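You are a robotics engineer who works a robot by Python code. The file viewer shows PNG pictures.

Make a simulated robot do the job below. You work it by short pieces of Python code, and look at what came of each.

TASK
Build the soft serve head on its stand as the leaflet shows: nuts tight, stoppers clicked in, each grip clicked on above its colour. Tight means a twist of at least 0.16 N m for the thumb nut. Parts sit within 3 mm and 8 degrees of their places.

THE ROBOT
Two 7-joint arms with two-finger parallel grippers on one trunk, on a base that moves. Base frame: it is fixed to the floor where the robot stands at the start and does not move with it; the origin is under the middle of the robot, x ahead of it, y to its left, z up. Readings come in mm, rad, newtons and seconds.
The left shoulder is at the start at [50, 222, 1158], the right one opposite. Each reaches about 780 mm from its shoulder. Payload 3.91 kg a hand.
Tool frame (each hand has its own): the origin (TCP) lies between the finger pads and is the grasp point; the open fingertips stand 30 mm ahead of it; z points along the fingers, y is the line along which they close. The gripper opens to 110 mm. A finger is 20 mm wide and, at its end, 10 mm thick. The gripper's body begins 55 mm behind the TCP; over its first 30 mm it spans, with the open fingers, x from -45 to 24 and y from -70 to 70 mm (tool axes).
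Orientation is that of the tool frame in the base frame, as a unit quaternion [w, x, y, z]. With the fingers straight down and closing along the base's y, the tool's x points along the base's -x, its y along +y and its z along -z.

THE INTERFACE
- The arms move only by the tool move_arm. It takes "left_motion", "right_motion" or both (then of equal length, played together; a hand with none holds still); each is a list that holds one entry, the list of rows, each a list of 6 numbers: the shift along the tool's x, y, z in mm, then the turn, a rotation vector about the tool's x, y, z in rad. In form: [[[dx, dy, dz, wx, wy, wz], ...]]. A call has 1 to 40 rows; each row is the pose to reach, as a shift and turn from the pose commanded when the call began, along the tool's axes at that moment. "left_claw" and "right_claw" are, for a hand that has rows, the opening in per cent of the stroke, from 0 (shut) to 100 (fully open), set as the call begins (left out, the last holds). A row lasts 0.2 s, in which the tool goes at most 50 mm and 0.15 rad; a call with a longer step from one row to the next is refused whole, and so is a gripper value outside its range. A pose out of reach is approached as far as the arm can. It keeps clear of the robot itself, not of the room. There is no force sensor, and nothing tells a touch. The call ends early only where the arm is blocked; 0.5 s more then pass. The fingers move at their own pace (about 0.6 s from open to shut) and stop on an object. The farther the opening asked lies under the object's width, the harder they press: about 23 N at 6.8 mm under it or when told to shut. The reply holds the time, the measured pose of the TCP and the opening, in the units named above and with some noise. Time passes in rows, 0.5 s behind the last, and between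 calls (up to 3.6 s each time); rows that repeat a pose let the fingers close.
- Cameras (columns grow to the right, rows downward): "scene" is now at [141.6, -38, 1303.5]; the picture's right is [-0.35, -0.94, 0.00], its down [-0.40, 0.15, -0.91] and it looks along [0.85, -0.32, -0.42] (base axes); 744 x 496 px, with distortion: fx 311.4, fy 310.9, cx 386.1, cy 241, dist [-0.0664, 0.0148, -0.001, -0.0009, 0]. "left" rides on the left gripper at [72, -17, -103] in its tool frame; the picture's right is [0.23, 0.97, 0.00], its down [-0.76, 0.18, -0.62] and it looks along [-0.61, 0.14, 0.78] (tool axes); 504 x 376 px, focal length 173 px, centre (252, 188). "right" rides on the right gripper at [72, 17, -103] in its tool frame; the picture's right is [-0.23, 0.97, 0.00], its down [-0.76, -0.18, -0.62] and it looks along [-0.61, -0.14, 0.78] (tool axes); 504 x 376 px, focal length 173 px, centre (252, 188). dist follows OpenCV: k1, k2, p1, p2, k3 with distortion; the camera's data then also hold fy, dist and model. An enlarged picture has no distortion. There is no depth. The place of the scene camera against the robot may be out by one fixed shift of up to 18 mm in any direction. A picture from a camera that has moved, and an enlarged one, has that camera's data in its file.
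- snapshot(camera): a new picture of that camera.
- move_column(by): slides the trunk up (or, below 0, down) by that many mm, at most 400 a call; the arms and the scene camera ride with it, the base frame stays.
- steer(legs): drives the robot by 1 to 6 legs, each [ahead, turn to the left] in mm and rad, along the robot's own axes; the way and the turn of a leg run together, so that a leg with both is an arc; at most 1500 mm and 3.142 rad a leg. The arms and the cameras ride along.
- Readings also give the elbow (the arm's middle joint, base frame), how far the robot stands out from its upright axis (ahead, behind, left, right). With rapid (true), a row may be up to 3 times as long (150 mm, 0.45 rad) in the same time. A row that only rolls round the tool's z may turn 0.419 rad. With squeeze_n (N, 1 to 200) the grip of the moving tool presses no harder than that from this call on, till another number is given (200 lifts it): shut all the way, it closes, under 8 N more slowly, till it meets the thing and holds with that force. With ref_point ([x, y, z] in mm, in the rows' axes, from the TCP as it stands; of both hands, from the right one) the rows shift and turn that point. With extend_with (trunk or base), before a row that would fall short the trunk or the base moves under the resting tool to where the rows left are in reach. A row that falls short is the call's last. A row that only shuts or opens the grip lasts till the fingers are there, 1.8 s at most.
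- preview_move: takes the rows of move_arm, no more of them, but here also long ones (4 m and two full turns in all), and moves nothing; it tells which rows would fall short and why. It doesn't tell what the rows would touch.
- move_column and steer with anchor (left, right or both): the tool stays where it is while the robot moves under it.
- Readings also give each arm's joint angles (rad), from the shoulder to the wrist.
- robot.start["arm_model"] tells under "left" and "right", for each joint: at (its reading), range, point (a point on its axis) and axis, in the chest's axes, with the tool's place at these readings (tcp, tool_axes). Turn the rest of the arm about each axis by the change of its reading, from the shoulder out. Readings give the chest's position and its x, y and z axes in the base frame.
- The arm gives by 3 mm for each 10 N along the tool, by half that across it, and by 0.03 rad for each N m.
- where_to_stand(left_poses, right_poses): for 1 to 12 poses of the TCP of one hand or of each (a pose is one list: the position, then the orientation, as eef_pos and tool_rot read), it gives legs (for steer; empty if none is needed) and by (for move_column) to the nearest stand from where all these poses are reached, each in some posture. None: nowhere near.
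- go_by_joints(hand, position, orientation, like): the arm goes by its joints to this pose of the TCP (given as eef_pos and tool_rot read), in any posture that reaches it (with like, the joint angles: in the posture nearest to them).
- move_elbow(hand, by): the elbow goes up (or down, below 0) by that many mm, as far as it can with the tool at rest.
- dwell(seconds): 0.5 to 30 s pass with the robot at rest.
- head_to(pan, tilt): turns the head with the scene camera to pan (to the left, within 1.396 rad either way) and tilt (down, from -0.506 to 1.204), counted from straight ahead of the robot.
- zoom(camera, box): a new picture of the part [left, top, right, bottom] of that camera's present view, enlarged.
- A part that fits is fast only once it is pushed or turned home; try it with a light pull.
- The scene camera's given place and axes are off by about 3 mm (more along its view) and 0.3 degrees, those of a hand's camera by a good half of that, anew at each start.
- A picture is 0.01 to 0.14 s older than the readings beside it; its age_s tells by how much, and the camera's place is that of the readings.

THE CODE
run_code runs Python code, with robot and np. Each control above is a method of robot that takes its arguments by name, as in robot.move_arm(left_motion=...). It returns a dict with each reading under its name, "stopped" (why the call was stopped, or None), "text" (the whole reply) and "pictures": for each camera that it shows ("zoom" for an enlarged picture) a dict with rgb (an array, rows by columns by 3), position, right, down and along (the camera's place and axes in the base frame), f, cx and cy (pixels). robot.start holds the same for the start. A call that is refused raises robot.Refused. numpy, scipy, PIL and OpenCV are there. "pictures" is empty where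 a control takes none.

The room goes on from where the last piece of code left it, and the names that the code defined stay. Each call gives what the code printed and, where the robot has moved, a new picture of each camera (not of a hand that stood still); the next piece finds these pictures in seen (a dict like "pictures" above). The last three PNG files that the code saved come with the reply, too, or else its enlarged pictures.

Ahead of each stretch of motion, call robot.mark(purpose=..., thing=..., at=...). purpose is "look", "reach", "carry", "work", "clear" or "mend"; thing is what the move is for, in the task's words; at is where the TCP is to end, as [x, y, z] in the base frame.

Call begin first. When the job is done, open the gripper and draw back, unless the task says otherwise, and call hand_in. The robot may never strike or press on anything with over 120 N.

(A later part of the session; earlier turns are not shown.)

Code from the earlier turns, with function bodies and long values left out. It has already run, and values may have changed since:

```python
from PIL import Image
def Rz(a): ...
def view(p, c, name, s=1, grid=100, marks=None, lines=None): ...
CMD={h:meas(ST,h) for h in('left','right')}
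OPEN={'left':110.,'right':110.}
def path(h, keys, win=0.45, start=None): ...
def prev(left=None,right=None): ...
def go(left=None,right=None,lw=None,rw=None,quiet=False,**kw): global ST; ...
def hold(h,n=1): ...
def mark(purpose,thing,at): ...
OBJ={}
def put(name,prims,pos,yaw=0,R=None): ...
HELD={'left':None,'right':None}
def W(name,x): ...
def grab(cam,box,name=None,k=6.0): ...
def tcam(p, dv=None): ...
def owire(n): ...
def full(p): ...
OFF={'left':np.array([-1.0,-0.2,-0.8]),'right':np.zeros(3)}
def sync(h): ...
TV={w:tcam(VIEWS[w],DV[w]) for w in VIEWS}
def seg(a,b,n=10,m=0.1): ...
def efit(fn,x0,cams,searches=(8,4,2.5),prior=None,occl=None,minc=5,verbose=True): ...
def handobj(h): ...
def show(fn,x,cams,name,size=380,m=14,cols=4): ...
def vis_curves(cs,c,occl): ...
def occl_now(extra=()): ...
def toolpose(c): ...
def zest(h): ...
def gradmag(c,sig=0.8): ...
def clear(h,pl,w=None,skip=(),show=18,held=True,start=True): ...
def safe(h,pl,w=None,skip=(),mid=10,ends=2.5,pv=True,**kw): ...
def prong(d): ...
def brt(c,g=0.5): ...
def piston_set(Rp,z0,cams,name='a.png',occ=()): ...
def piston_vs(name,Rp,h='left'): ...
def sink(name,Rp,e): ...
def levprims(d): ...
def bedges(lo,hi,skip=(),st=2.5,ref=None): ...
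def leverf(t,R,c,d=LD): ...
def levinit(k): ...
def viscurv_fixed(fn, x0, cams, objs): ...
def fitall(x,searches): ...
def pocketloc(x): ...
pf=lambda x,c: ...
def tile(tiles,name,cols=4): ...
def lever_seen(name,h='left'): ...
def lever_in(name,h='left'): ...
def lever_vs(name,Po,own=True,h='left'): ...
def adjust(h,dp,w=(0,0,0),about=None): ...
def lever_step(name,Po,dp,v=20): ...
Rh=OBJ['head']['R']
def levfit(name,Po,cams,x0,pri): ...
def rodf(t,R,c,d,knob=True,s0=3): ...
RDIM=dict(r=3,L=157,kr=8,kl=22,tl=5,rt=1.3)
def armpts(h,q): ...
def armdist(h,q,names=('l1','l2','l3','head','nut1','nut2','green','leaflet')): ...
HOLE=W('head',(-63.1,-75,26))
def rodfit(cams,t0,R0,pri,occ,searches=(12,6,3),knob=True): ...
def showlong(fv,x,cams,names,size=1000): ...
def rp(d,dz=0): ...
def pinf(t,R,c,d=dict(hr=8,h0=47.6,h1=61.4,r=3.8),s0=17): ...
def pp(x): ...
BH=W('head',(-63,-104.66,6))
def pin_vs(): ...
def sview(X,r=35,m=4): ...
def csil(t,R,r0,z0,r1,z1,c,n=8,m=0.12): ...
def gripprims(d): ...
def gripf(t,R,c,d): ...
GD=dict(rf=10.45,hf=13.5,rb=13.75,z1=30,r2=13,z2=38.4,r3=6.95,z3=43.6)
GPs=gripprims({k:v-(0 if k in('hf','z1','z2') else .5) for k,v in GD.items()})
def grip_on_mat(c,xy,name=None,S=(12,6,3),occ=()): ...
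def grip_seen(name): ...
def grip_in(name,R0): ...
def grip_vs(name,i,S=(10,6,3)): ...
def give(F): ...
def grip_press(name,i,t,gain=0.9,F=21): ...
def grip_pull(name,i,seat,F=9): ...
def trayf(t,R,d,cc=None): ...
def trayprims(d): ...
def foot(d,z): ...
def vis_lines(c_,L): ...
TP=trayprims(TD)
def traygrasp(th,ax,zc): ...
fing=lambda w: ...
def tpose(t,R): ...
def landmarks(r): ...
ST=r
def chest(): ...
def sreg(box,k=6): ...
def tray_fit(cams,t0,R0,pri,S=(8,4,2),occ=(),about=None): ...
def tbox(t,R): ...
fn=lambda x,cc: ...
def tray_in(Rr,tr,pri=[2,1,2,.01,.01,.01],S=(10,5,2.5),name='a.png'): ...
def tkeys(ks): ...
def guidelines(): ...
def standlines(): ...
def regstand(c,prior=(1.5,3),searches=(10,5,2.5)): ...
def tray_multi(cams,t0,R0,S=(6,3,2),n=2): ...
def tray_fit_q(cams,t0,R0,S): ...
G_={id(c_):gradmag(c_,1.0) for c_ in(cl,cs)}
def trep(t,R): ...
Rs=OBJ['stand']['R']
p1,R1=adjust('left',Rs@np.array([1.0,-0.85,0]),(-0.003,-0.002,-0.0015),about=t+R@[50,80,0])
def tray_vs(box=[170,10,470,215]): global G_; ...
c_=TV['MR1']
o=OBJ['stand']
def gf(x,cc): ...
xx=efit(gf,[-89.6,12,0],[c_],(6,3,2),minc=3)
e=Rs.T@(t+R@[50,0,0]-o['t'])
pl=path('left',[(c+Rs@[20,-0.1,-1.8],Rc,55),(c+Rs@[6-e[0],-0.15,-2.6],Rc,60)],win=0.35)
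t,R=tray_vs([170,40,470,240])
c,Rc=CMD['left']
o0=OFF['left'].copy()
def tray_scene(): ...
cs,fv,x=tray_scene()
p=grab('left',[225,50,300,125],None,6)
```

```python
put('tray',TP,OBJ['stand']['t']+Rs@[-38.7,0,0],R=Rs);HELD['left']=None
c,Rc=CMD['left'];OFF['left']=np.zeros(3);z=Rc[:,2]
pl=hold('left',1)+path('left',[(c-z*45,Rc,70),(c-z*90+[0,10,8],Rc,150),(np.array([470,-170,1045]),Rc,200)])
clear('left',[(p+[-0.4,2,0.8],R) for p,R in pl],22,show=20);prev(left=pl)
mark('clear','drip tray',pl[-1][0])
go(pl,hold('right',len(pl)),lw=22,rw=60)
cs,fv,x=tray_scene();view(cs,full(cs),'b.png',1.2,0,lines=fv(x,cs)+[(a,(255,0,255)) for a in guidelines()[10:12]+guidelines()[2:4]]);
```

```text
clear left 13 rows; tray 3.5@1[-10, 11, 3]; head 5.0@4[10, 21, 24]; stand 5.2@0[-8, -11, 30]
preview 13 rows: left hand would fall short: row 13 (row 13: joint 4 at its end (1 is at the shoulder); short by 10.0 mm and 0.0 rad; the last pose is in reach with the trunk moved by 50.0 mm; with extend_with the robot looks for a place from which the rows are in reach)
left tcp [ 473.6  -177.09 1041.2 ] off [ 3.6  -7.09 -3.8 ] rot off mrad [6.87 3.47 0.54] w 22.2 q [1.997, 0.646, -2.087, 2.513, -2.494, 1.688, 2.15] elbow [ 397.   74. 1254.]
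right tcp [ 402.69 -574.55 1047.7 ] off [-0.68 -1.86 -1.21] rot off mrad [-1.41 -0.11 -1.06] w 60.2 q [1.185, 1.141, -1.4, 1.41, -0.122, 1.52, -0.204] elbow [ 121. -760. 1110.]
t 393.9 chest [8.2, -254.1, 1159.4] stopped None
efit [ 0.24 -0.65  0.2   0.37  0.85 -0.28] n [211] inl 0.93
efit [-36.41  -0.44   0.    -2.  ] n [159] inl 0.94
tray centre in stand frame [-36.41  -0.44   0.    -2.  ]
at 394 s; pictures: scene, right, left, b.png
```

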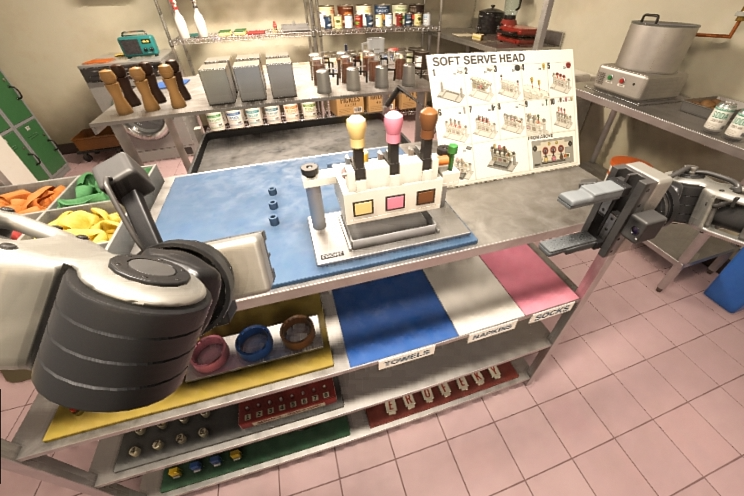

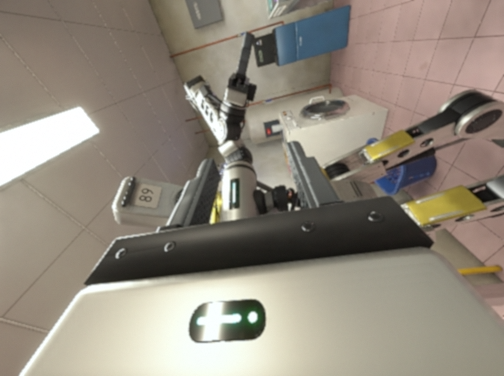

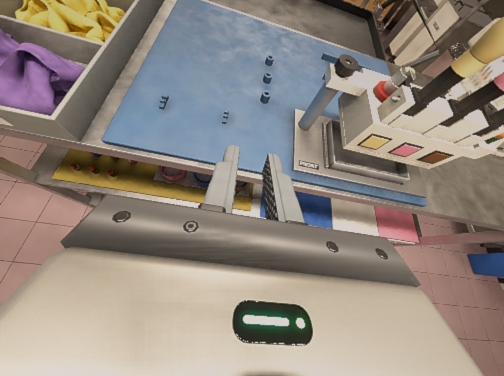

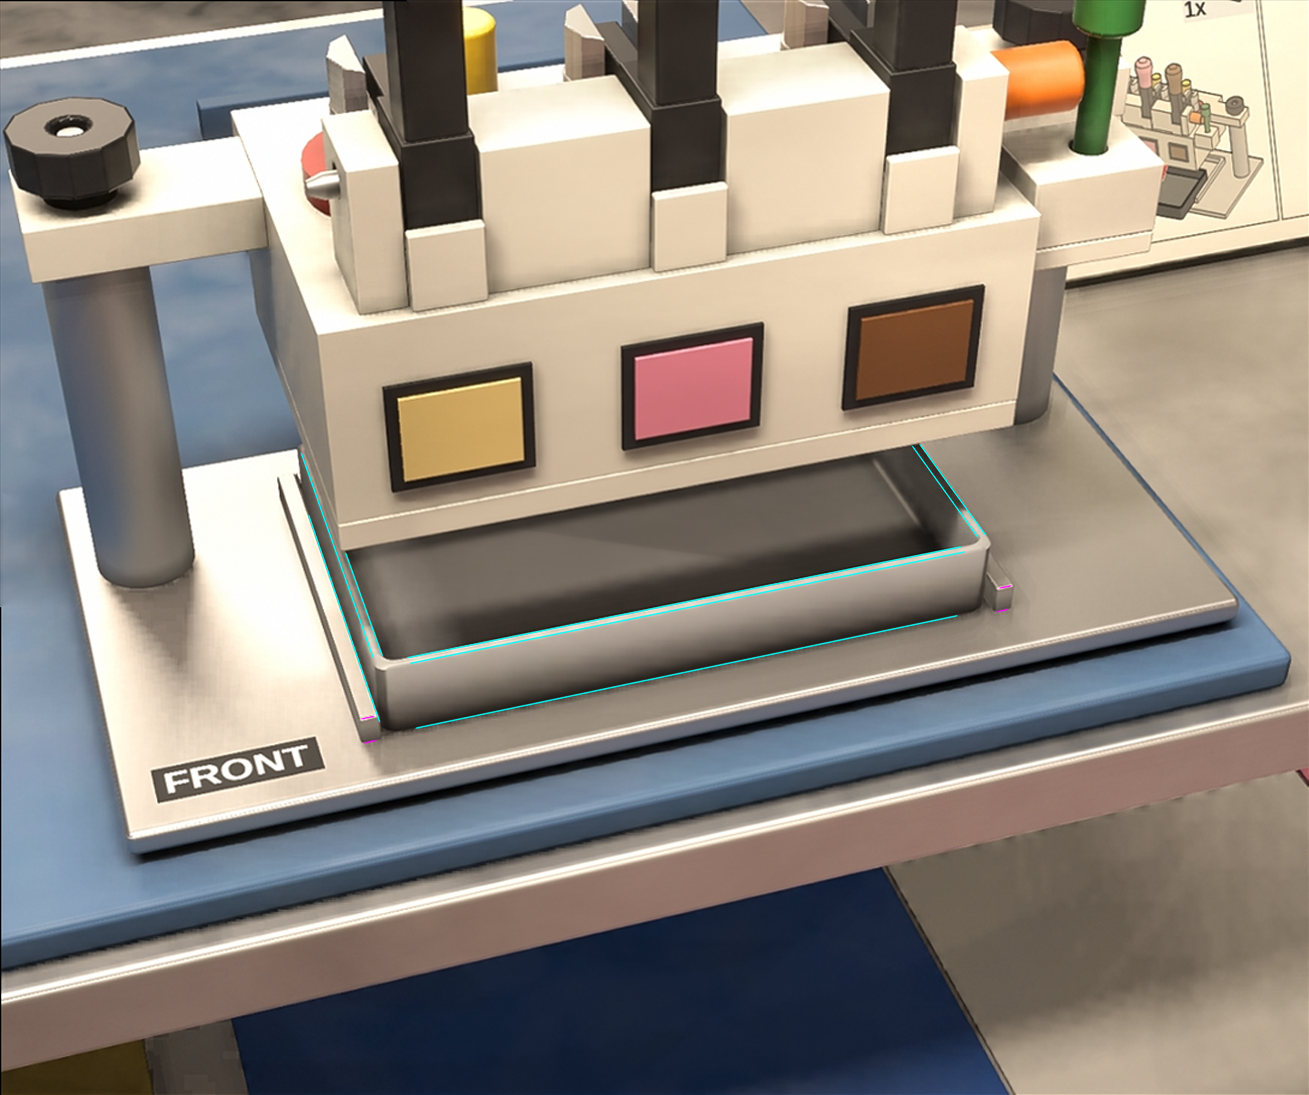

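```python
cl0=tcam(grab('left',[285,10,504,200],None,6))
cl,Lw=regstand(cl0,searches=(12,6,2.5));o=OBJ['stand']
fn=lambda x,cc:trayf(o['t']+Rs@[x[0],x[1],0],Rz(x[2])@Rs,[49.8,80,21.4,2.25]);x0=np.array([-39.3,0,0])
fv=viscurv_fixed(fn,x0,[cs,cl],[dict(pr=TP,t=o['t']+Rs@[-39.3,0,0],R=Rs),'head','stand',handobj('left')])
x=efit(fv,x0,[cs,cl],(5,3,2),minc=3);print('tray centre in stand frame',x)
Image.fromarray(cl['rgb']).save('a.png')
view(cl,[130,580,560,1060],'b.png',2,0,lines=fv(x,cl)+[(a,(255,0,255)) for a in Lw+[seg(W('stand',(11,81,8)),W('stand',(11,60,8)),3,0)]])
p=grab('scene',[420,45,585,190],None,6);Image.fromarray(p['rgb']).resize((p['rgb'].shape[1]*3//2,p['rgb'].shape[0]*3//2),Image.LANCZOS).save('c.png')
```

```text
efit [  2.3   -0.12  -7.09  -9.76 -14.91  -1.94] n [337] inl 0.64
efit [-38.69   0.11  -0.  ] n [155, 120] inl 0.62
tray centre in stand frame [-38.69   0.11  -0.  ]
at 394 s; pictures: a.png, b.png, c.png
```

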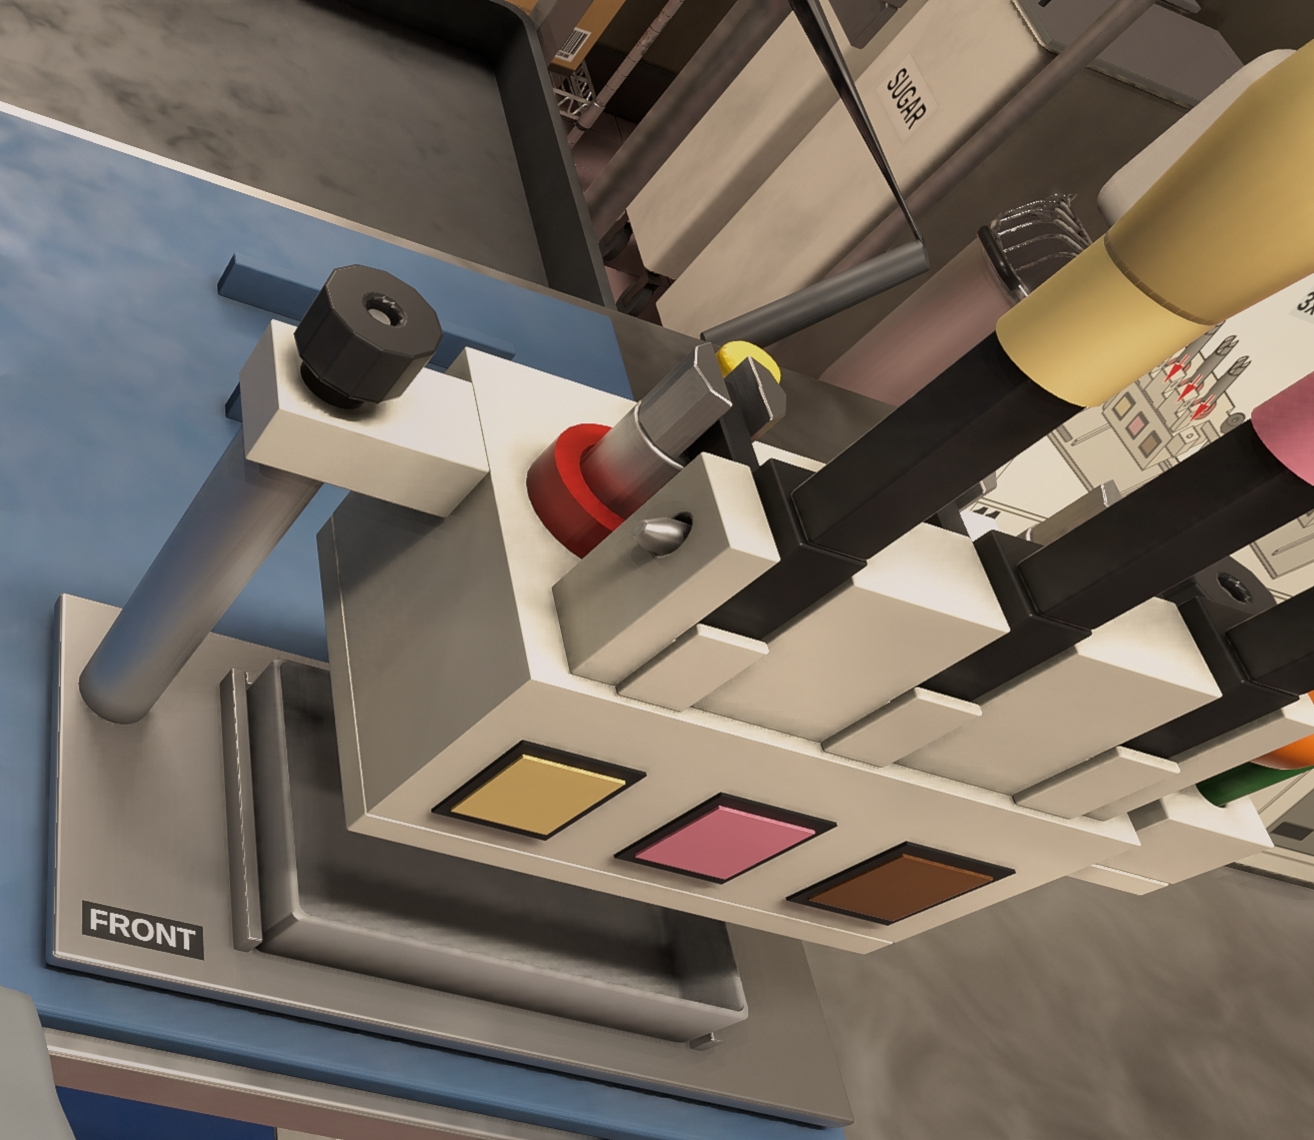

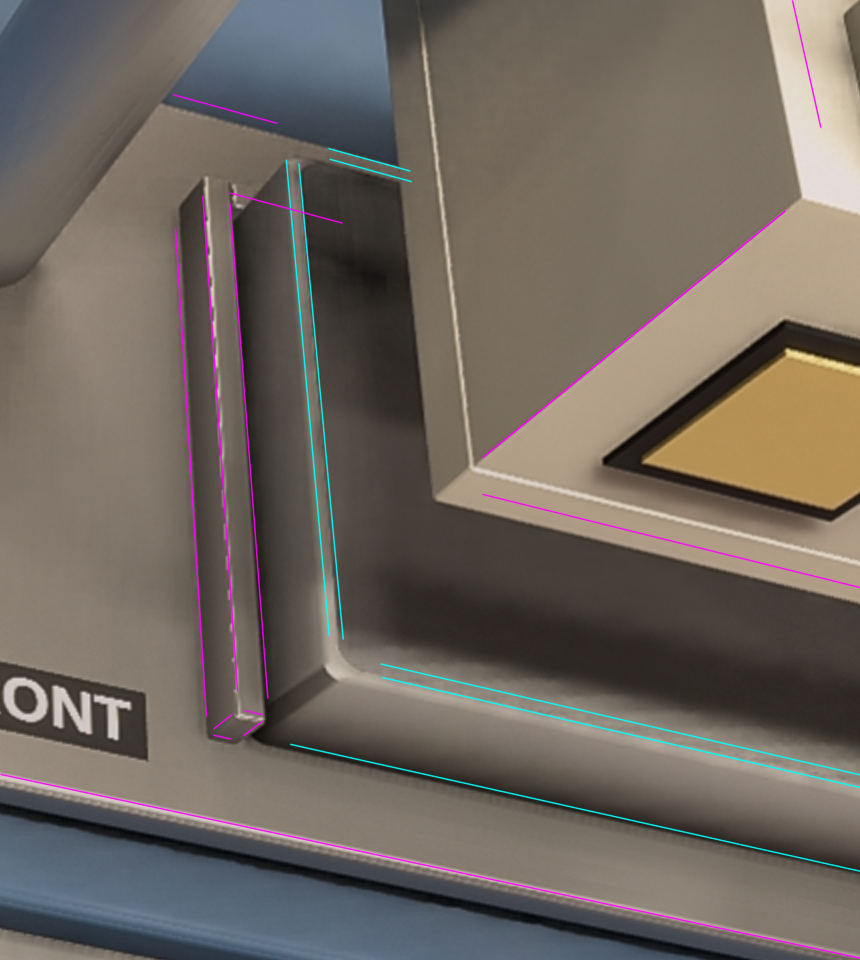

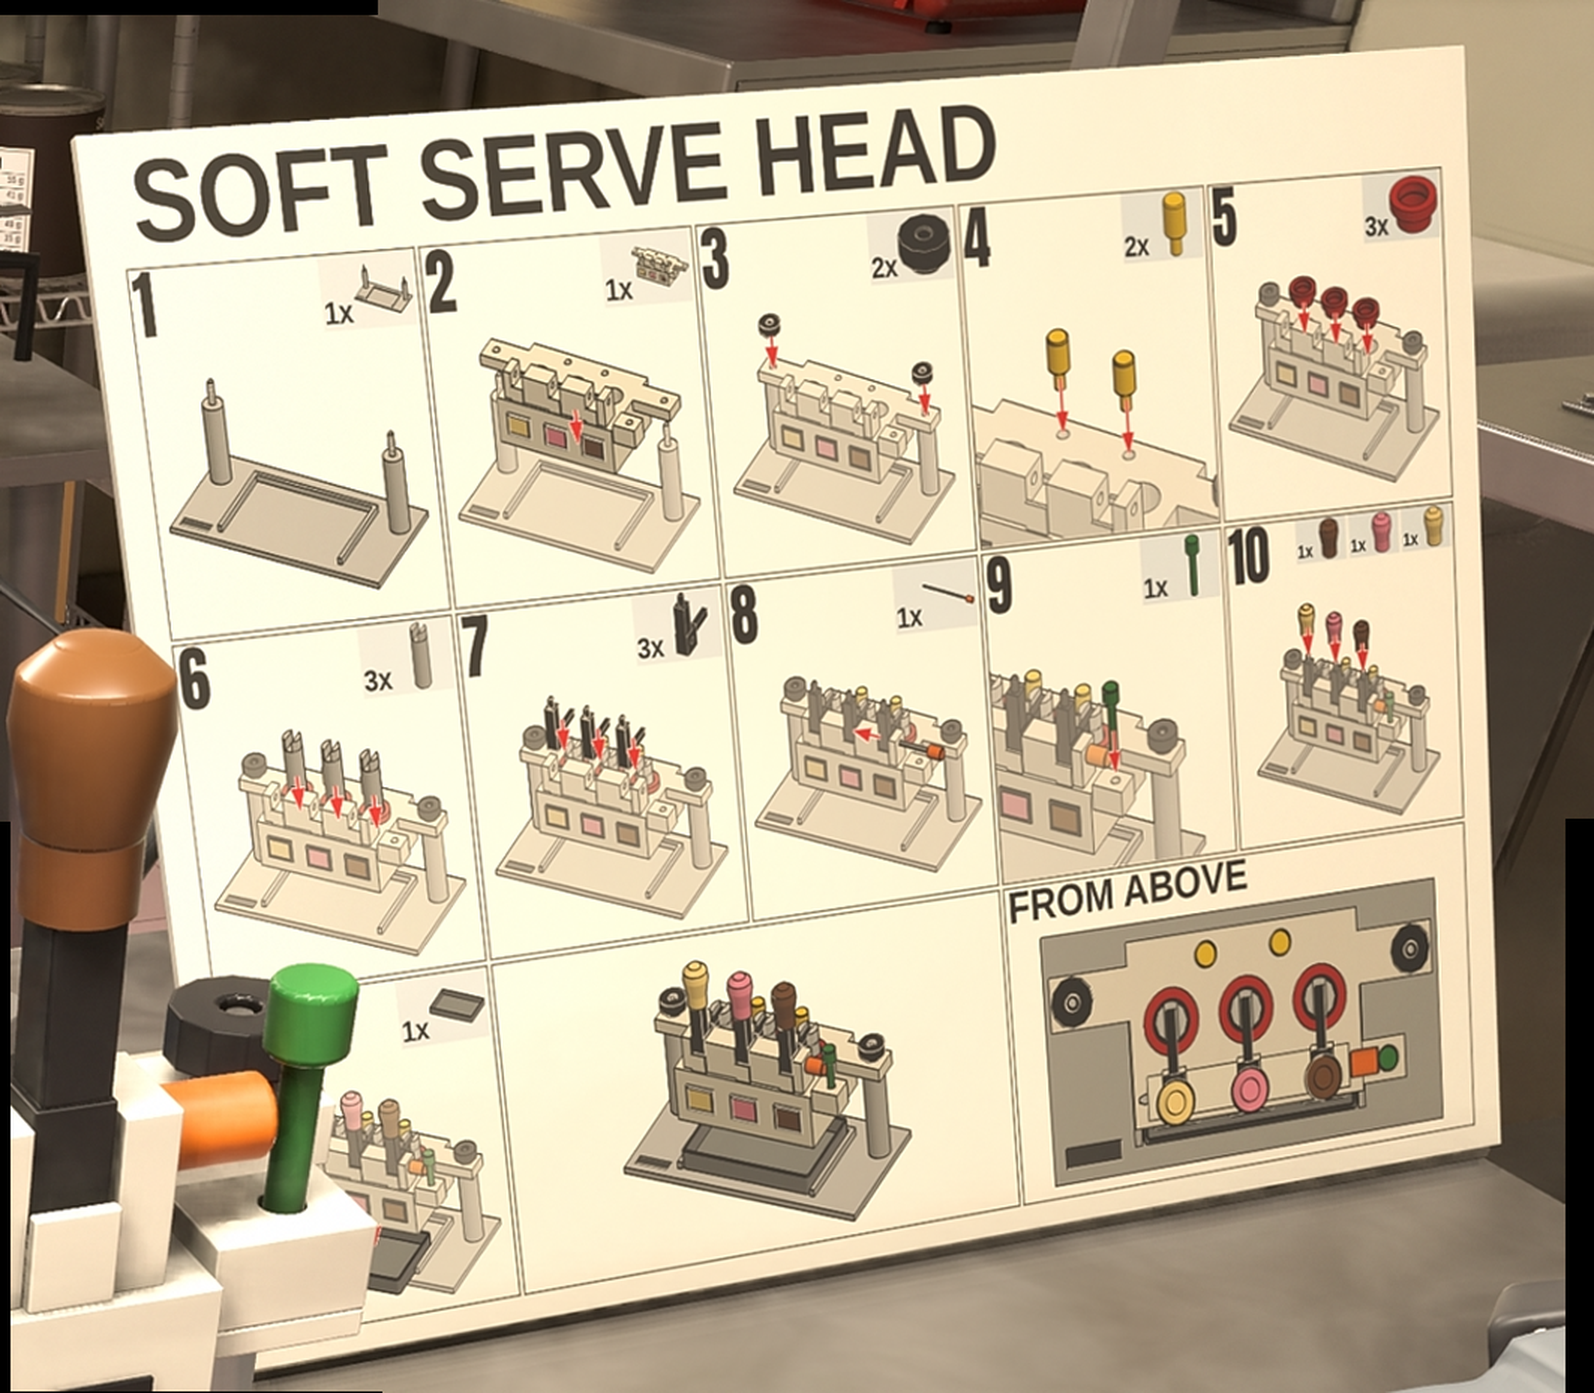

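```python
cs=sreg([295,100,475,270]);oc=occl_now(['tray'])
L=[]
for i,n in enumerate(['van','pink','brown']):
    t0=W('head',(-68.1,55-55*i,70));fn=lambda x,cc:gripf(t0+Rh@[0,x[0],x[1]],np.eye(3),cc,GD)
    fv=viscurv_fixed(fn,np.zeros(2),[cs],[dict(pr=GPs,t=t0,R=np.eye(3))]);x=efit(fv,np.zeros(2),[cs],(6,3,2),minc=3,verbose=False);print(n,'sideways, up',x);L+=fv(np.zeros(2),cs)
L+=vis_curves(pinf(BH+[0,0,-18],np.eye(3),cs,s0=19)+rodf(HOLE+[0,0,-0.7],Rh,cs,RDIM,s0=150),cs,['head','l3'])
for n in('nut1','nut2','st1','st2','ring1','p1','p2','p3'): L+=vis_curves(owire(n),cs,oc)
view(cs,full(cs),'a.png',1.25,0,lines=L);print(OPEN,ST['left_width'],ST['right_width'])
```

```text
efit [ 0.11 -0.26  0.3   0.22  0.94 -0.92] n [213] inl 0.95
van sideways, up [-0.03  1.11]
pink sideways, up [0.42 1.18]
brown sideways, up [0.7  1.18]
{'left': 22, 'right': 60} 22.2 60.2
at 394 s; pictures: a.png
```

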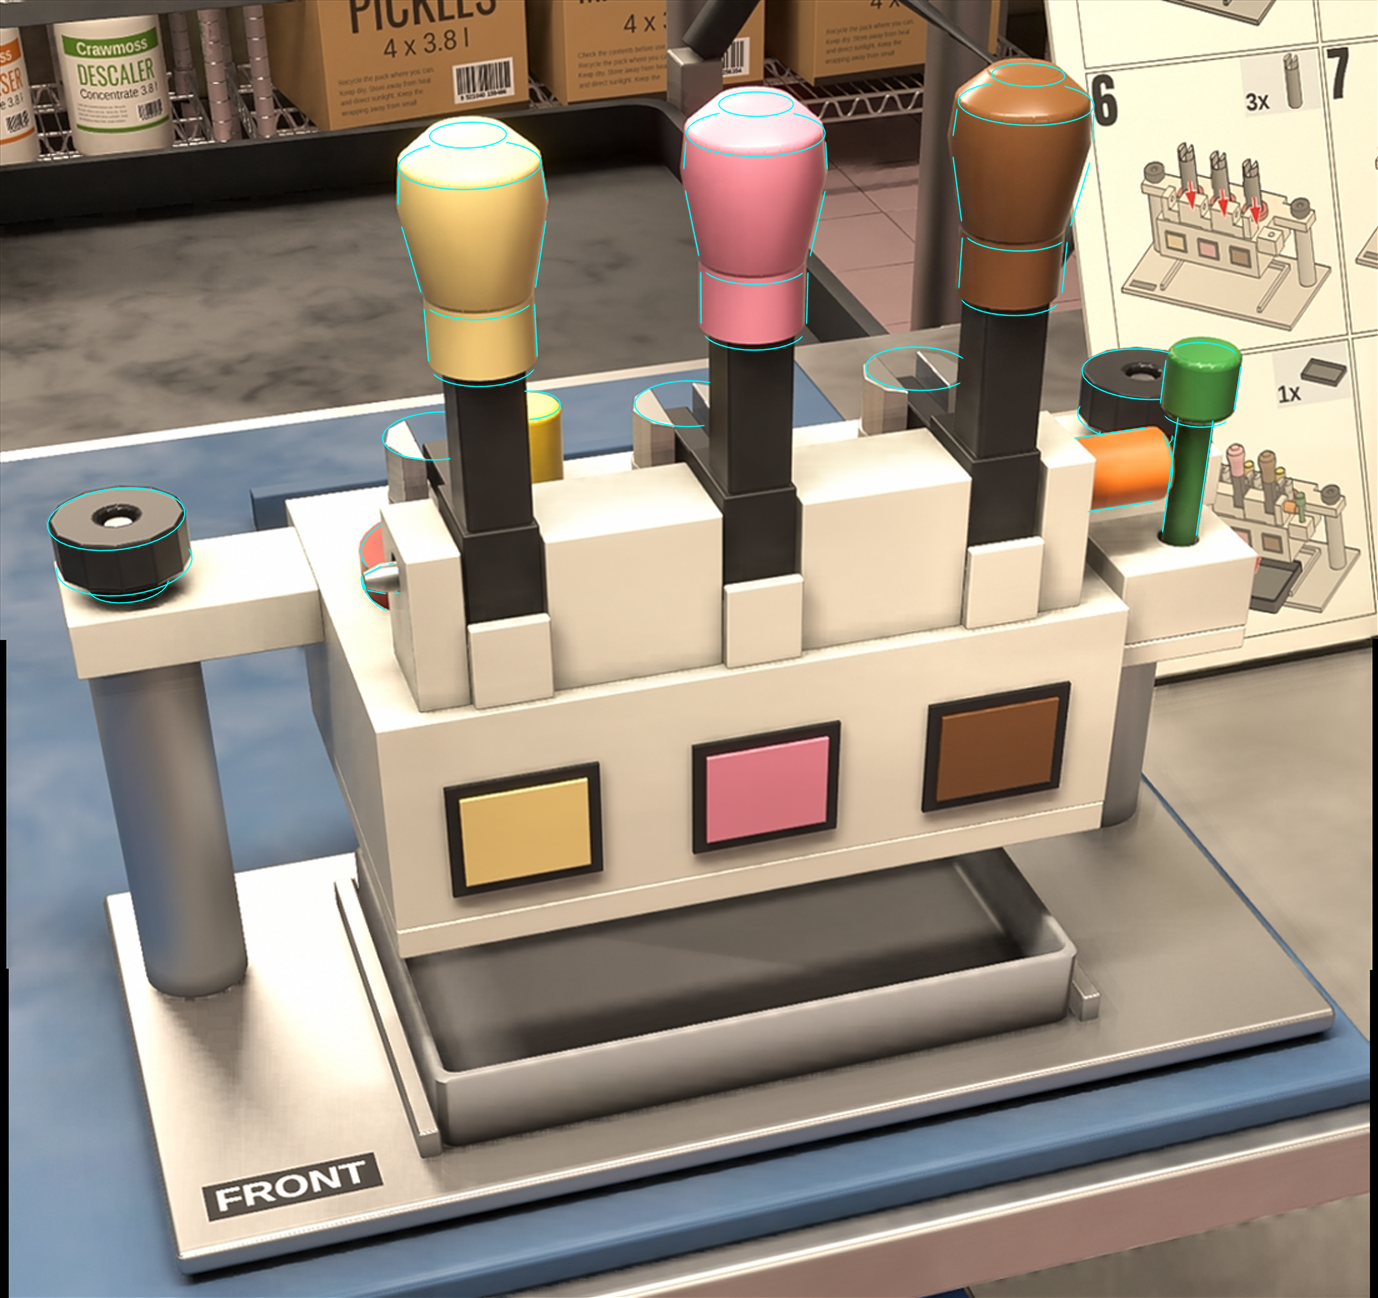

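Request:
hand_in()

```text
Handed in.
```

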